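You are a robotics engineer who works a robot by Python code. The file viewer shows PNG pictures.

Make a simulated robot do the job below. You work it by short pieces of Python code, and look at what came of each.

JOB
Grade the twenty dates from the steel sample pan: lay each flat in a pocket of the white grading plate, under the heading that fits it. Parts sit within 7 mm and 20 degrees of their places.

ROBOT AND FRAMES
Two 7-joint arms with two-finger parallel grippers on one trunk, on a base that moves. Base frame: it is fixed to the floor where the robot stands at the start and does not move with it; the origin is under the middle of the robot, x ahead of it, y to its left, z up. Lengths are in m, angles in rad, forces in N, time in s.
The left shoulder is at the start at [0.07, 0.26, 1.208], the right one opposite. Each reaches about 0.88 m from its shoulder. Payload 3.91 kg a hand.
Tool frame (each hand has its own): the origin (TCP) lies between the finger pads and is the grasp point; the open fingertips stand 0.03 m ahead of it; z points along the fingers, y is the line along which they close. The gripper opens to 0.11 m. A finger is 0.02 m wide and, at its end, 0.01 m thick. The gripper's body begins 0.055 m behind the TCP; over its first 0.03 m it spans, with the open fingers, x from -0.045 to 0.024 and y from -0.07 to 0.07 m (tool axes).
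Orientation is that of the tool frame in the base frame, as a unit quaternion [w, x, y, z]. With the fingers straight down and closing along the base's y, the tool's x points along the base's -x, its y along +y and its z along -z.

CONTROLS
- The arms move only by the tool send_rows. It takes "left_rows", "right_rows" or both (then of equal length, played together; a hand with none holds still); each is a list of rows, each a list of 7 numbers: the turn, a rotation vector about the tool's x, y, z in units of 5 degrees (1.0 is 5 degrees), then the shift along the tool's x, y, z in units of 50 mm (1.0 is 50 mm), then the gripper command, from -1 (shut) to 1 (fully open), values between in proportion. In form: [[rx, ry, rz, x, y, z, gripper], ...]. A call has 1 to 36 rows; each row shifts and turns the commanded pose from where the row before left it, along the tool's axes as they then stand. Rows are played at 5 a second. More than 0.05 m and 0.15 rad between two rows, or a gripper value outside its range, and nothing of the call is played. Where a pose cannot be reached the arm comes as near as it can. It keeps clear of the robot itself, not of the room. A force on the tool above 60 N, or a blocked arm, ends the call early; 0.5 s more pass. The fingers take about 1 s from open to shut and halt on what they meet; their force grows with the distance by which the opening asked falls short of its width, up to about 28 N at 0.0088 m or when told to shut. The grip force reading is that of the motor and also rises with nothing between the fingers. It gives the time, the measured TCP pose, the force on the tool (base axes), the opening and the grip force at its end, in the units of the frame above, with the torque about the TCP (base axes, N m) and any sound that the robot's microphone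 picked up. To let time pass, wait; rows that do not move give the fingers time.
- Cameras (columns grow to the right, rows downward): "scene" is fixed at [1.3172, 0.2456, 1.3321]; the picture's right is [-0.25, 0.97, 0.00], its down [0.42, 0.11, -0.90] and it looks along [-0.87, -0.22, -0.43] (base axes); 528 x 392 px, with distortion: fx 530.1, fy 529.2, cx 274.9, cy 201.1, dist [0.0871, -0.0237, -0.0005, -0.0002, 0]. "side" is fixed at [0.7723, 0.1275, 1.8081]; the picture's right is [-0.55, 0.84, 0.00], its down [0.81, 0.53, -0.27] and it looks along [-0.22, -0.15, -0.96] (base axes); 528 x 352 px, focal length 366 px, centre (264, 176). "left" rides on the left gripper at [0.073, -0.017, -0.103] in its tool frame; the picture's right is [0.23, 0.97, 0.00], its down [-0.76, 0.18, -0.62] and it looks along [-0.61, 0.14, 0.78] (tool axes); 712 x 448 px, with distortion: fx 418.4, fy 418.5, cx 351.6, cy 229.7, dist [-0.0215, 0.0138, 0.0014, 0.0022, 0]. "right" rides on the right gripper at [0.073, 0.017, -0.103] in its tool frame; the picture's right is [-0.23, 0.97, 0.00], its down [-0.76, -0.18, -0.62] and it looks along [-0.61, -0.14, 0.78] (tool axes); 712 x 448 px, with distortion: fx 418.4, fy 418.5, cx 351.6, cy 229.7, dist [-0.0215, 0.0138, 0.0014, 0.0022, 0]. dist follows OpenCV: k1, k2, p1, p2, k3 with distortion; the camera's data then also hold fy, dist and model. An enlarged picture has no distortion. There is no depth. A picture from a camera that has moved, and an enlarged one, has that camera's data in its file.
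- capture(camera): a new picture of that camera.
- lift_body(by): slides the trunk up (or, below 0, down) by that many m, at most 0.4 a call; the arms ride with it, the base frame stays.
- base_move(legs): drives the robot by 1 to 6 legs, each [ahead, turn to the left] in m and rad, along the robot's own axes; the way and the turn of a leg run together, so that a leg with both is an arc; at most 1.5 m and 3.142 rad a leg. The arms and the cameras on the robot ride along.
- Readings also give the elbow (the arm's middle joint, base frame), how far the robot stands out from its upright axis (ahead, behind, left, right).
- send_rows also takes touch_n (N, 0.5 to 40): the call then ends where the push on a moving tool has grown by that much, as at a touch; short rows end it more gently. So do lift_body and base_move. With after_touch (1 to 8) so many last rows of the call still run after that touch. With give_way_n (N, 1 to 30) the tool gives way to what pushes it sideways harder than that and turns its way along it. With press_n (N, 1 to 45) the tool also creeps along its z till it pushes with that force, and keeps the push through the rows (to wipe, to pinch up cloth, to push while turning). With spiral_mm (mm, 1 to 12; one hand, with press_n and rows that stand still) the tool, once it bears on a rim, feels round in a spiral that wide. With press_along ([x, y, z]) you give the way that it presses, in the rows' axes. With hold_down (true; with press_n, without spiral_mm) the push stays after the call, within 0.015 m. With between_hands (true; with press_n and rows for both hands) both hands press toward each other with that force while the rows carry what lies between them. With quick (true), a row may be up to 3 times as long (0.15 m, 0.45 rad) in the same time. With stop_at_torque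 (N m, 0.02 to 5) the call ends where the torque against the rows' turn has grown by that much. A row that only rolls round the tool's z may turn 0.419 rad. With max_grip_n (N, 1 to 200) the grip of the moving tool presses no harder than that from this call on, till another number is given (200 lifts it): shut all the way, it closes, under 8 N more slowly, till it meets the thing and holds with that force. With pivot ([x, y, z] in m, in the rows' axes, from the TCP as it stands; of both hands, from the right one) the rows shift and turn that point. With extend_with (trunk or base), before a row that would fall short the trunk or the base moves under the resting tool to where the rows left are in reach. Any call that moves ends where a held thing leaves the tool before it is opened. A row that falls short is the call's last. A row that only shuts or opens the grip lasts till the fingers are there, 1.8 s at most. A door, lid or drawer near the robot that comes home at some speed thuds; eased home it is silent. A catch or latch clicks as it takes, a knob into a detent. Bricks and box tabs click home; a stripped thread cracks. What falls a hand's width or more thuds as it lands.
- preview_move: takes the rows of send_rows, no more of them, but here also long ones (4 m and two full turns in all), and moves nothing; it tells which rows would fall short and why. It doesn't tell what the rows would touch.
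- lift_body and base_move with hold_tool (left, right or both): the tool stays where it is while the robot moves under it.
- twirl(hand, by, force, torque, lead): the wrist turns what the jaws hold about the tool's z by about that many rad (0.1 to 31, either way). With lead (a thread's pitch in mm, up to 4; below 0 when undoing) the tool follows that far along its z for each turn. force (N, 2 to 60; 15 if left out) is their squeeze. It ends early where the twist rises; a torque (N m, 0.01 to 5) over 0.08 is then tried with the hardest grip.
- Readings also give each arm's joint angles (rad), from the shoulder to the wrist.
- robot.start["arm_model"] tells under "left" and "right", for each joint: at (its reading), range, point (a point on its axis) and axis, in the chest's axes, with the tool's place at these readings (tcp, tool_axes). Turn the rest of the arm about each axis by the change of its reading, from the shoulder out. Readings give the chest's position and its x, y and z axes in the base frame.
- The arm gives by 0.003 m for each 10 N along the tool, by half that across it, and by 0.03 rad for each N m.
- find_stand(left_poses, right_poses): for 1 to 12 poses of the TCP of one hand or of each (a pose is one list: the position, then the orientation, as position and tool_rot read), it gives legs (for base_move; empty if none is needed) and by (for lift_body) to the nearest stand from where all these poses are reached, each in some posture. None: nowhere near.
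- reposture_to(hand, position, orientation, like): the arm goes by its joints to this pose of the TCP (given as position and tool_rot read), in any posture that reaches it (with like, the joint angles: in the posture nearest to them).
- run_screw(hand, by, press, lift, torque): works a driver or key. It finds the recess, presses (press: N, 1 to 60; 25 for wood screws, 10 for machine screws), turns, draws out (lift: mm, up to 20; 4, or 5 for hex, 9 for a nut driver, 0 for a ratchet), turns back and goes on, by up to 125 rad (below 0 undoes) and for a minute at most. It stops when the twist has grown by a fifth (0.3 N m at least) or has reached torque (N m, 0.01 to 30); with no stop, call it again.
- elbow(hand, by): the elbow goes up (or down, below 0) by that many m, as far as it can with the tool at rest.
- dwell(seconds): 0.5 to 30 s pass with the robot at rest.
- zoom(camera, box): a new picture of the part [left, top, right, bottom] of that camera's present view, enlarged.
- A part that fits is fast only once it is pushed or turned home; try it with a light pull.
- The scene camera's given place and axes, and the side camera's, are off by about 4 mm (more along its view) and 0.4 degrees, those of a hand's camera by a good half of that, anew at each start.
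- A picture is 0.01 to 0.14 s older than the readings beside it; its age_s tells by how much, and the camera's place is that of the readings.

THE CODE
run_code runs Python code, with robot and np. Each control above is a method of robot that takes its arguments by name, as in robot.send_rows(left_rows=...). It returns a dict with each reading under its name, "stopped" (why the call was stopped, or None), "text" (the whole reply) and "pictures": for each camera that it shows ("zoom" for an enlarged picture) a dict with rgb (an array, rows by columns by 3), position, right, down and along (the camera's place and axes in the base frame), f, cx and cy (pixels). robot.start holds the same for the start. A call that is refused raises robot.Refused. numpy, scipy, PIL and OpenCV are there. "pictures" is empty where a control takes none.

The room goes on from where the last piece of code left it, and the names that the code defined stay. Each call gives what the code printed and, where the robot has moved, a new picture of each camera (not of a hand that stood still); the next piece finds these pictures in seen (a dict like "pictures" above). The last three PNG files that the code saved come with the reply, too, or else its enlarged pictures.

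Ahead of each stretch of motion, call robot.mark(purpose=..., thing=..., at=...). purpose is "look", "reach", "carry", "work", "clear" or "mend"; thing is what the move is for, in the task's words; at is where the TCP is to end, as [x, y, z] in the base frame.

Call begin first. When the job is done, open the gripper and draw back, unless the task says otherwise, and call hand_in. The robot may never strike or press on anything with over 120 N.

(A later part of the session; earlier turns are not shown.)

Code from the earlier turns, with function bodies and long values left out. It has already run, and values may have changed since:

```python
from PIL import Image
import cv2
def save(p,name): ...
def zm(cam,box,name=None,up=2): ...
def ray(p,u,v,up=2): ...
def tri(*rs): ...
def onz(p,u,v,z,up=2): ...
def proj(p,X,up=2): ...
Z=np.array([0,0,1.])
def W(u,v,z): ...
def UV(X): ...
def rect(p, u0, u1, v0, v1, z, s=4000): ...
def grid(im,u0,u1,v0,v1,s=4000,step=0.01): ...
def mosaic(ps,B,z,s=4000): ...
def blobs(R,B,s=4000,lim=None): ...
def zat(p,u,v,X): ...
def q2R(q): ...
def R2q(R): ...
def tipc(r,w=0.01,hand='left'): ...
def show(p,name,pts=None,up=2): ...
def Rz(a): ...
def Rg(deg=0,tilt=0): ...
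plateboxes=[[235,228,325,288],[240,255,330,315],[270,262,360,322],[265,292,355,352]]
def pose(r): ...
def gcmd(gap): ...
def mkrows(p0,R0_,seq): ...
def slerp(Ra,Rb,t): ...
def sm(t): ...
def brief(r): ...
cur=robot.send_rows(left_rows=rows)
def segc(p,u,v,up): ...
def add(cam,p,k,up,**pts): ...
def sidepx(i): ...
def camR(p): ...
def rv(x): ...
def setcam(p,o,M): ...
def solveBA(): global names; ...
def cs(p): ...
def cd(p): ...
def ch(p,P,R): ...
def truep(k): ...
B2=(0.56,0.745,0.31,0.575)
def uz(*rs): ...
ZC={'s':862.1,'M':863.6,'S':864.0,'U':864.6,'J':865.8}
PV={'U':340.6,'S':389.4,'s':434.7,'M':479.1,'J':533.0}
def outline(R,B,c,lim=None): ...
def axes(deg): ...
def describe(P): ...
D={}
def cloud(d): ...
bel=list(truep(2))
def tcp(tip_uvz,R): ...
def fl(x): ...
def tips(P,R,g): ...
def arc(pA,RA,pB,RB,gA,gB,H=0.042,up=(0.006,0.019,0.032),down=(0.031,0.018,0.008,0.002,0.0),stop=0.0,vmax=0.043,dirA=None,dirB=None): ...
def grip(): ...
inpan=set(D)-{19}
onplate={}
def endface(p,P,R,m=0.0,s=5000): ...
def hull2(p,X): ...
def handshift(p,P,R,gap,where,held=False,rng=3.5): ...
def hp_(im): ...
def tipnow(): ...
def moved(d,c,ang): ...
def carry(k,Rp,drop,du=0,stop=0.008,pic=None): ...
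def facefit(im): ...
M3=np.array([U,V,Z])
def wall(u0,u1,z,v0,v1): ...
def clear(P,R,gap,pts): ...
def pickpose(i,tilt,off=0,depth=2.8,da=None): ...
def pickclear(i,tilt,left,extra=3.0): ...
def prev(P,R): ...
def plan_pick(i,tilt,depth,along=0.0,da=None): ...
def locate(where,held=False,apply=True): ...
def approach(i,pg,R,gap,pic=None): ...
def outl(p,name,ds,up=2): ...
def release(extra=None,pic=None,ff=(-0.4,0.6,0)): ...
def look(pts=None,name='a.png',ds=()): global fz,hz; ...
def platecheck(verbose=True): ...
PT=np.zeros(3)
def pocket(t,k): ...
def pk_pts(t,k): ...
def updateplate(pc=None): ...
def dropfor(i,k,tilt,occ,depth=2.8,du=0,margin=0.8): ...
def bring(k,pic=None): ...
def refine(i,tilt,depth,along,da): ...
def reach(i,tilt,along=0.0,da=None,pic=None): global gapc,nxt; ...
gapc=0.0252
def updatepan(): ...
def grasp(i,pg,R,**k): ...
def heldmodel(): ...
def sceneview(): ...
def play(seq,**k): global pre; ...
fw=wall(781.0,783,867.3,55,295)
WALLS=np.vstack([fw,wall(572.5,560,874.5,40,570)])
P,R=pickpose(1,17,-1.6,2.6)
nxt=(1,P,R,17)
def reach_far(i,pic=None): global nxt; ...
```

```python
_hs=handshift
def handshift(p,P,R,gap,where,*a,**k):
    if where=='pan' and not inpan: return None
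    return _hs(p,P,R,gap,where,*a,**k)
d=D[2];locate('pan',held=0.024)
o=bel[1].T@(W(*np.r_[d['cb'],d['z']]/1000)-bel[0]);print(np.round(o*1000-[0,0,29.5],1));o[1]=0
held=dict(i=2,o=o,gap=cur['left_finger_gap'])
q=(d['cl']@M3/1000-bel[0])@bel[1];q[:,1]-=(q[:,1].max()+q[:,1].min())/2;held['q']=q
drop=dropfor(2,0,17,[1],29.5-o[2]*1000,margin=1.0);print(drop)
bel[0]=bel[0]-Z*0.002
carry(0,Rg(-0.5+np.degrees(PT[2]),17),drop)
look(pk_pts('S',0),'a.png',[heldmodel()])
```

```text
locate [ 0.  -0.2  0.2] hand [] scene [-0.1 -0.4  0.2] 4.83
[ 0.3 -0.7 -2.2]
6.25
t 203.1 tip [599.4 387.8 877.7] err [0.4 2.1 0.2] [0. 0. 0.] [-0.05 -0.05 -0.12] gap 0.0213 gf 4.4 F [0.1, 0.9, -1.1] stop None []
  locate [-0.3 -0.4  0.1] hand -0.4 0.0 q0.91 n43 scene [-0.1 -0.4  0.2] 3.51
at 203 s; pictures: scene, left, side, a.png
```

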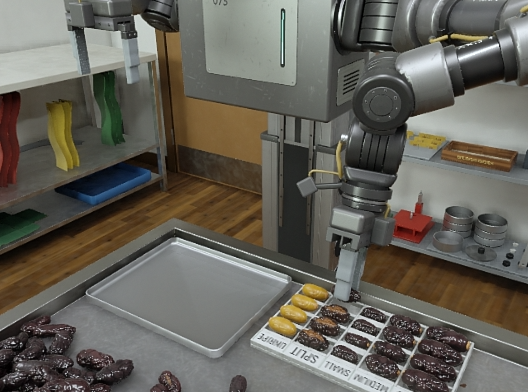

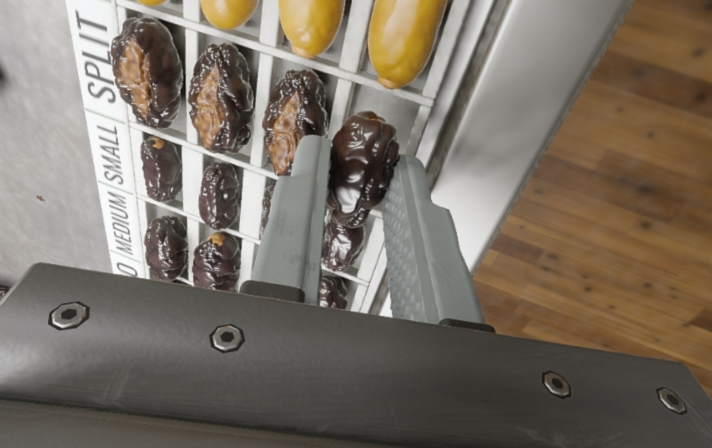

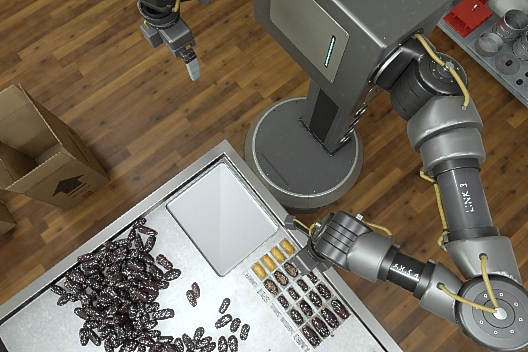

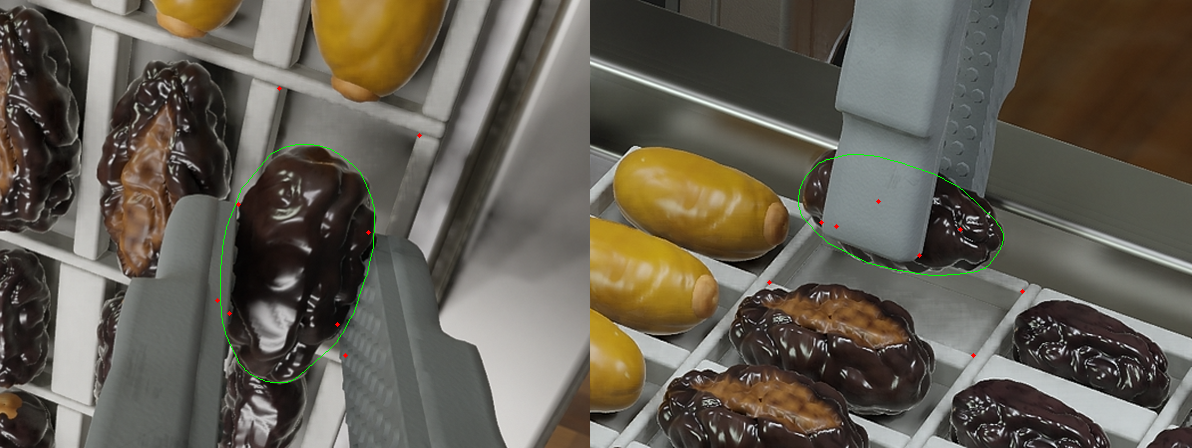

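```python
release(pic='a.png',ff=(0.2,0.2,0.4))
Rf=Rg(0,5);pf=W(0.545,0.38,1.06)
robot.mark(purpose='clear',thing='white grading plate',at=fl(pf))
p0,Ra=bel[0].copy(),bel[1].copy()
seq=[(p0-Ra[:,2]*h,Ra,gapc) for h in (0.006,0.02,0.04)]
a=seq[-1][0]
for t,g in ((0.2,gapc),(0.45,0.05),(0.7,0.08),(0.9,0.11),(1.0,0.11)): seq.append((a+(pf-a)*t,slerp(Ra,Rf,t),g))
play(seq)
updateplate()
pl1=[cd(zm('side',b)) for b in plateboxes]
P1=mosaic(pl1,B2,0.8655);im=grid(P1,*B2)
for t in PV:
    for k in range(4):
        c=pocket(t,k);cv2.drawMarker(im,(int((575-c[1])*4),int((745-c[0])*4)),(0,255,0),cv2.MARKER_CROSS,12,1)
Image.fromarray(im).save('b.png')
for t in PV:
    R_=mosaic(pl1,B2,(ZC[t]+1.5)/1000)
    for k in range(4):
        c=pocket(t,k);hl={'U':23.4,'S':25.3,'s':20,'M':24.4,'J':29.5}[t]
        l=np.zeros(R_.shape[:2],bool);l[int((745-c[0]-15.4)*4):int((745-c[0]+15.4)*4),int((575-c[1]-hl)*4):int((575-c[1]+hl)*4)]=True
        P=outline(R_,B2,c,l)
        if P is None: print(t,k,'none');continue
        d=describe(P);print(t,k,'off',np.round(d['c']-c,1),'ang %.1f L %.1f W %.1f'%(d['ang']-np.degrees(PT[2]),d['L'],d['Wd']))
outl(cs(zm('scene',[250,270,480,392])),'c.png',onplate.values(),2)
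```

```text
t 204.0 tip [599.6 388.  870.1] err [0.4 2.3 0.6] [0. 0. 0.] [-0.04 -0.06 -0.21] gap 0.0213 gf 4.2 F [0.4, -0.9, -0.5] stop None []
t 205.4 tip [599.6 388.  870.1] err [0.6 2.9 0.4] [0. 0. 0.] [-0.29 -0.18 -0.09] gap 0.0264 gf 0.1 F [-0.2, -0.8, -0.3] stop None []
  locate [-0.2  0.7  0.1] hand -0.2 1.0 q0.92 n65 scene [-0.1  0.8  0.2] 3.2
t 207.6 tip [ 547.6  380.  1030.6] err [-0.7  1.5 -1.1] [0. 0. 0.] [-0.49 -0.33  0.39] gap 0.1101 gf 0.0 F [-0.5, -0.7, 0.1] stop None []
plate [-1.34 -1.18] 0.85 3
U 0 off [-1.3  0.5] ang 1.1 L 42.4 W 23.1
U 1 off [-0.3 -0.8] ang 1.0 L 42.2 W 24.1
U 2 off [-1.5 -1. ] ang -1.7 L 41.8 W 21.2
U 3 off [-1.9 -0.8] ang -1.6 L 42.1 W 20.9
S 0 off [2.5 1.2] ang 3.2 L 44.1 W 20.6
S 1 off [-0.9 -0.7] ang 2.8 L 43.7 W 26.6
S 2 off [-0.  -0.8] ang 4.1 L 43.4 W 25.9
S 3 off [ 1.3 -1.7] ang 3.5 L 43.1 W 26.2
s 0 off [ 0.7 -0. ] ang 0.7 L 34.5 W 19.8
s 1 off [ 1.1 -0.3] ang 0.7 L 33.8 W 18.9
s 2 off [0.9 1.3] ang 3.2 L 34.7 W 17.8
s 3 off [ 1.2 -1. ] ang 1.5 L 34.0 W 19.0
M 0 off [0.9 0.2] ang -0.8 L 44.3 W 25.0
M 1 off [-1.9  1.1] ang 0.8 L 44.1 W 24.2
M 2 off [-0.5  0.3] ang -3.6 L 44.3 W 25.0
M 3 off [-1.   2.4] ang 0.9 L 43.0 W 25.0
J 0 off [-0.6  0.8] ang -0.7 L 55.3 W 28.3
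J 1 off [0.8 0. ] ang -0.3 L 56.3 W 28.6
J 2 off [0.9 0.2] ang 0.5 L 56.0 W 28.6
J 3 off [0.4 0.2] ang -0.7 L 55.8 W 28.3
at 208 s; pictures: scene, left, side, a.png, b.png, c.png
```

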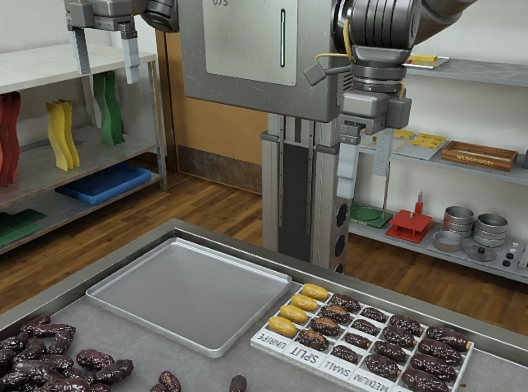

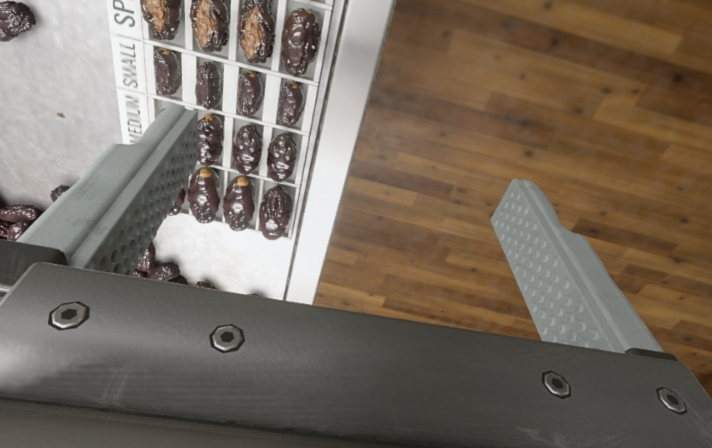

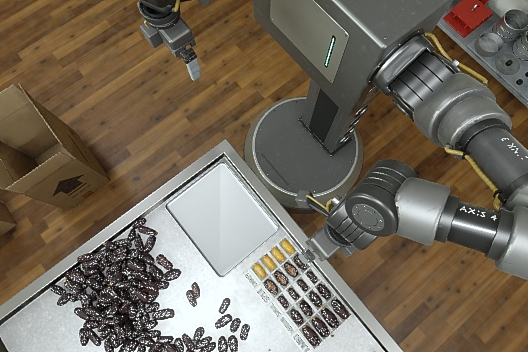

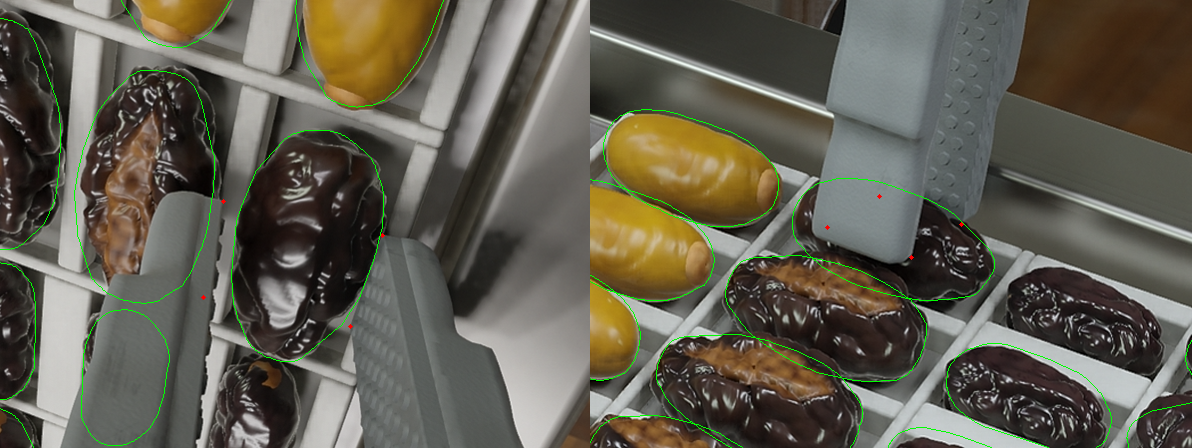

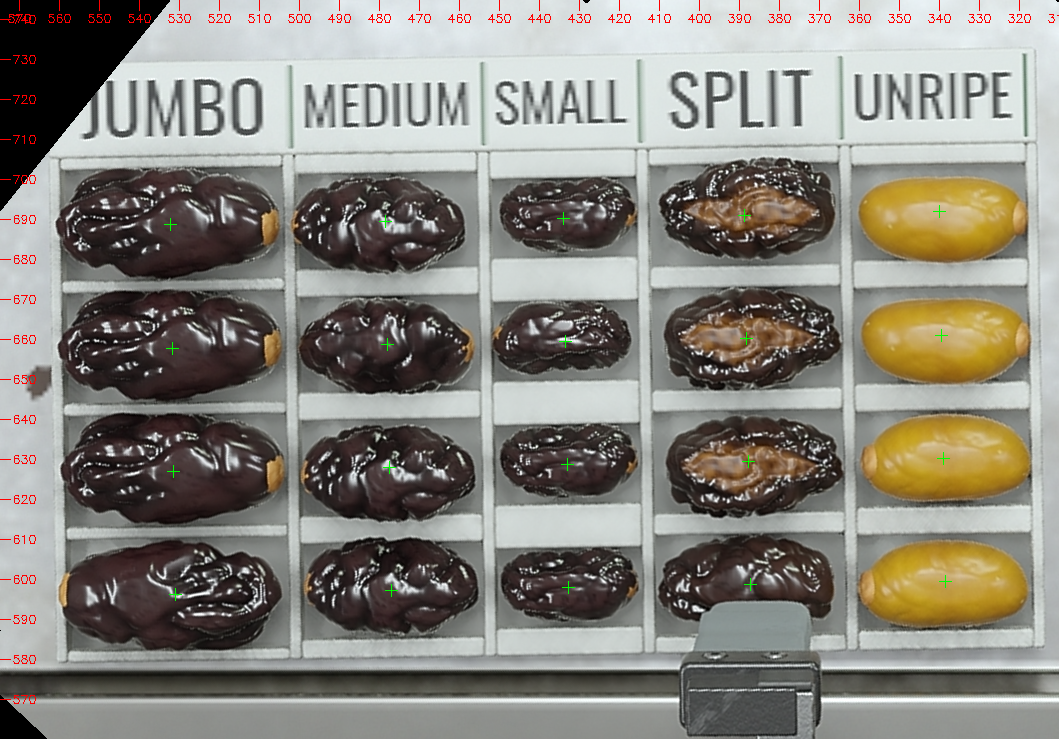

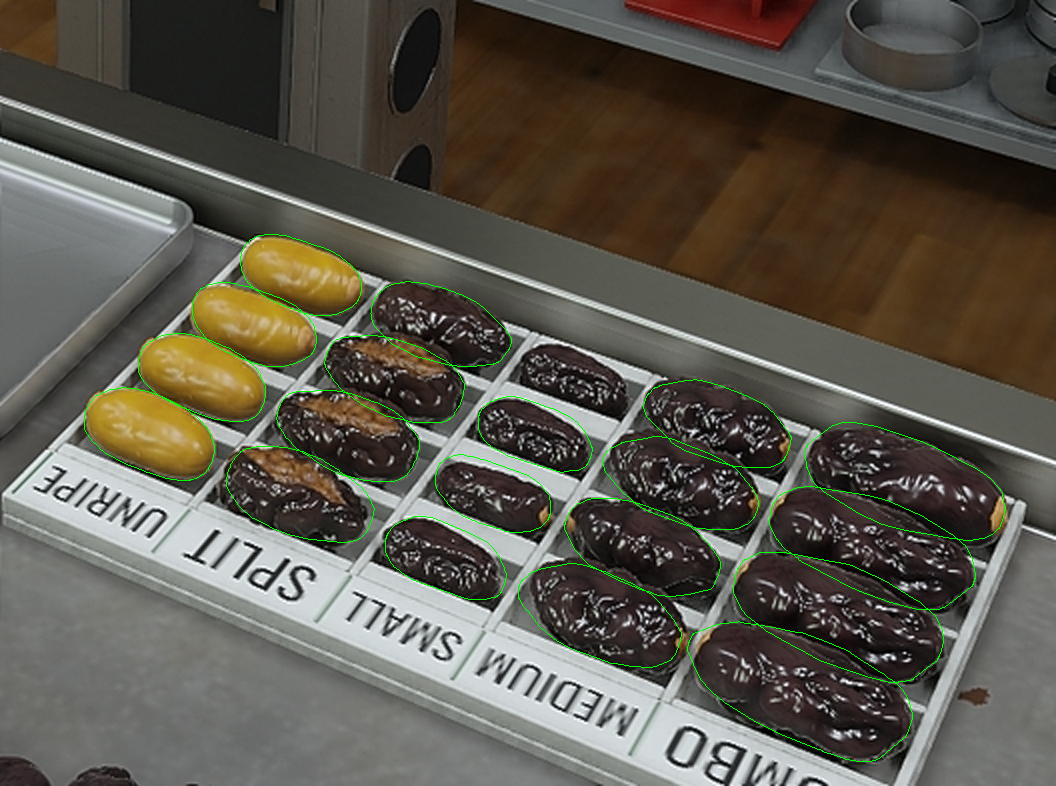

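Request:
hand_in()

```text
Handed in.
```

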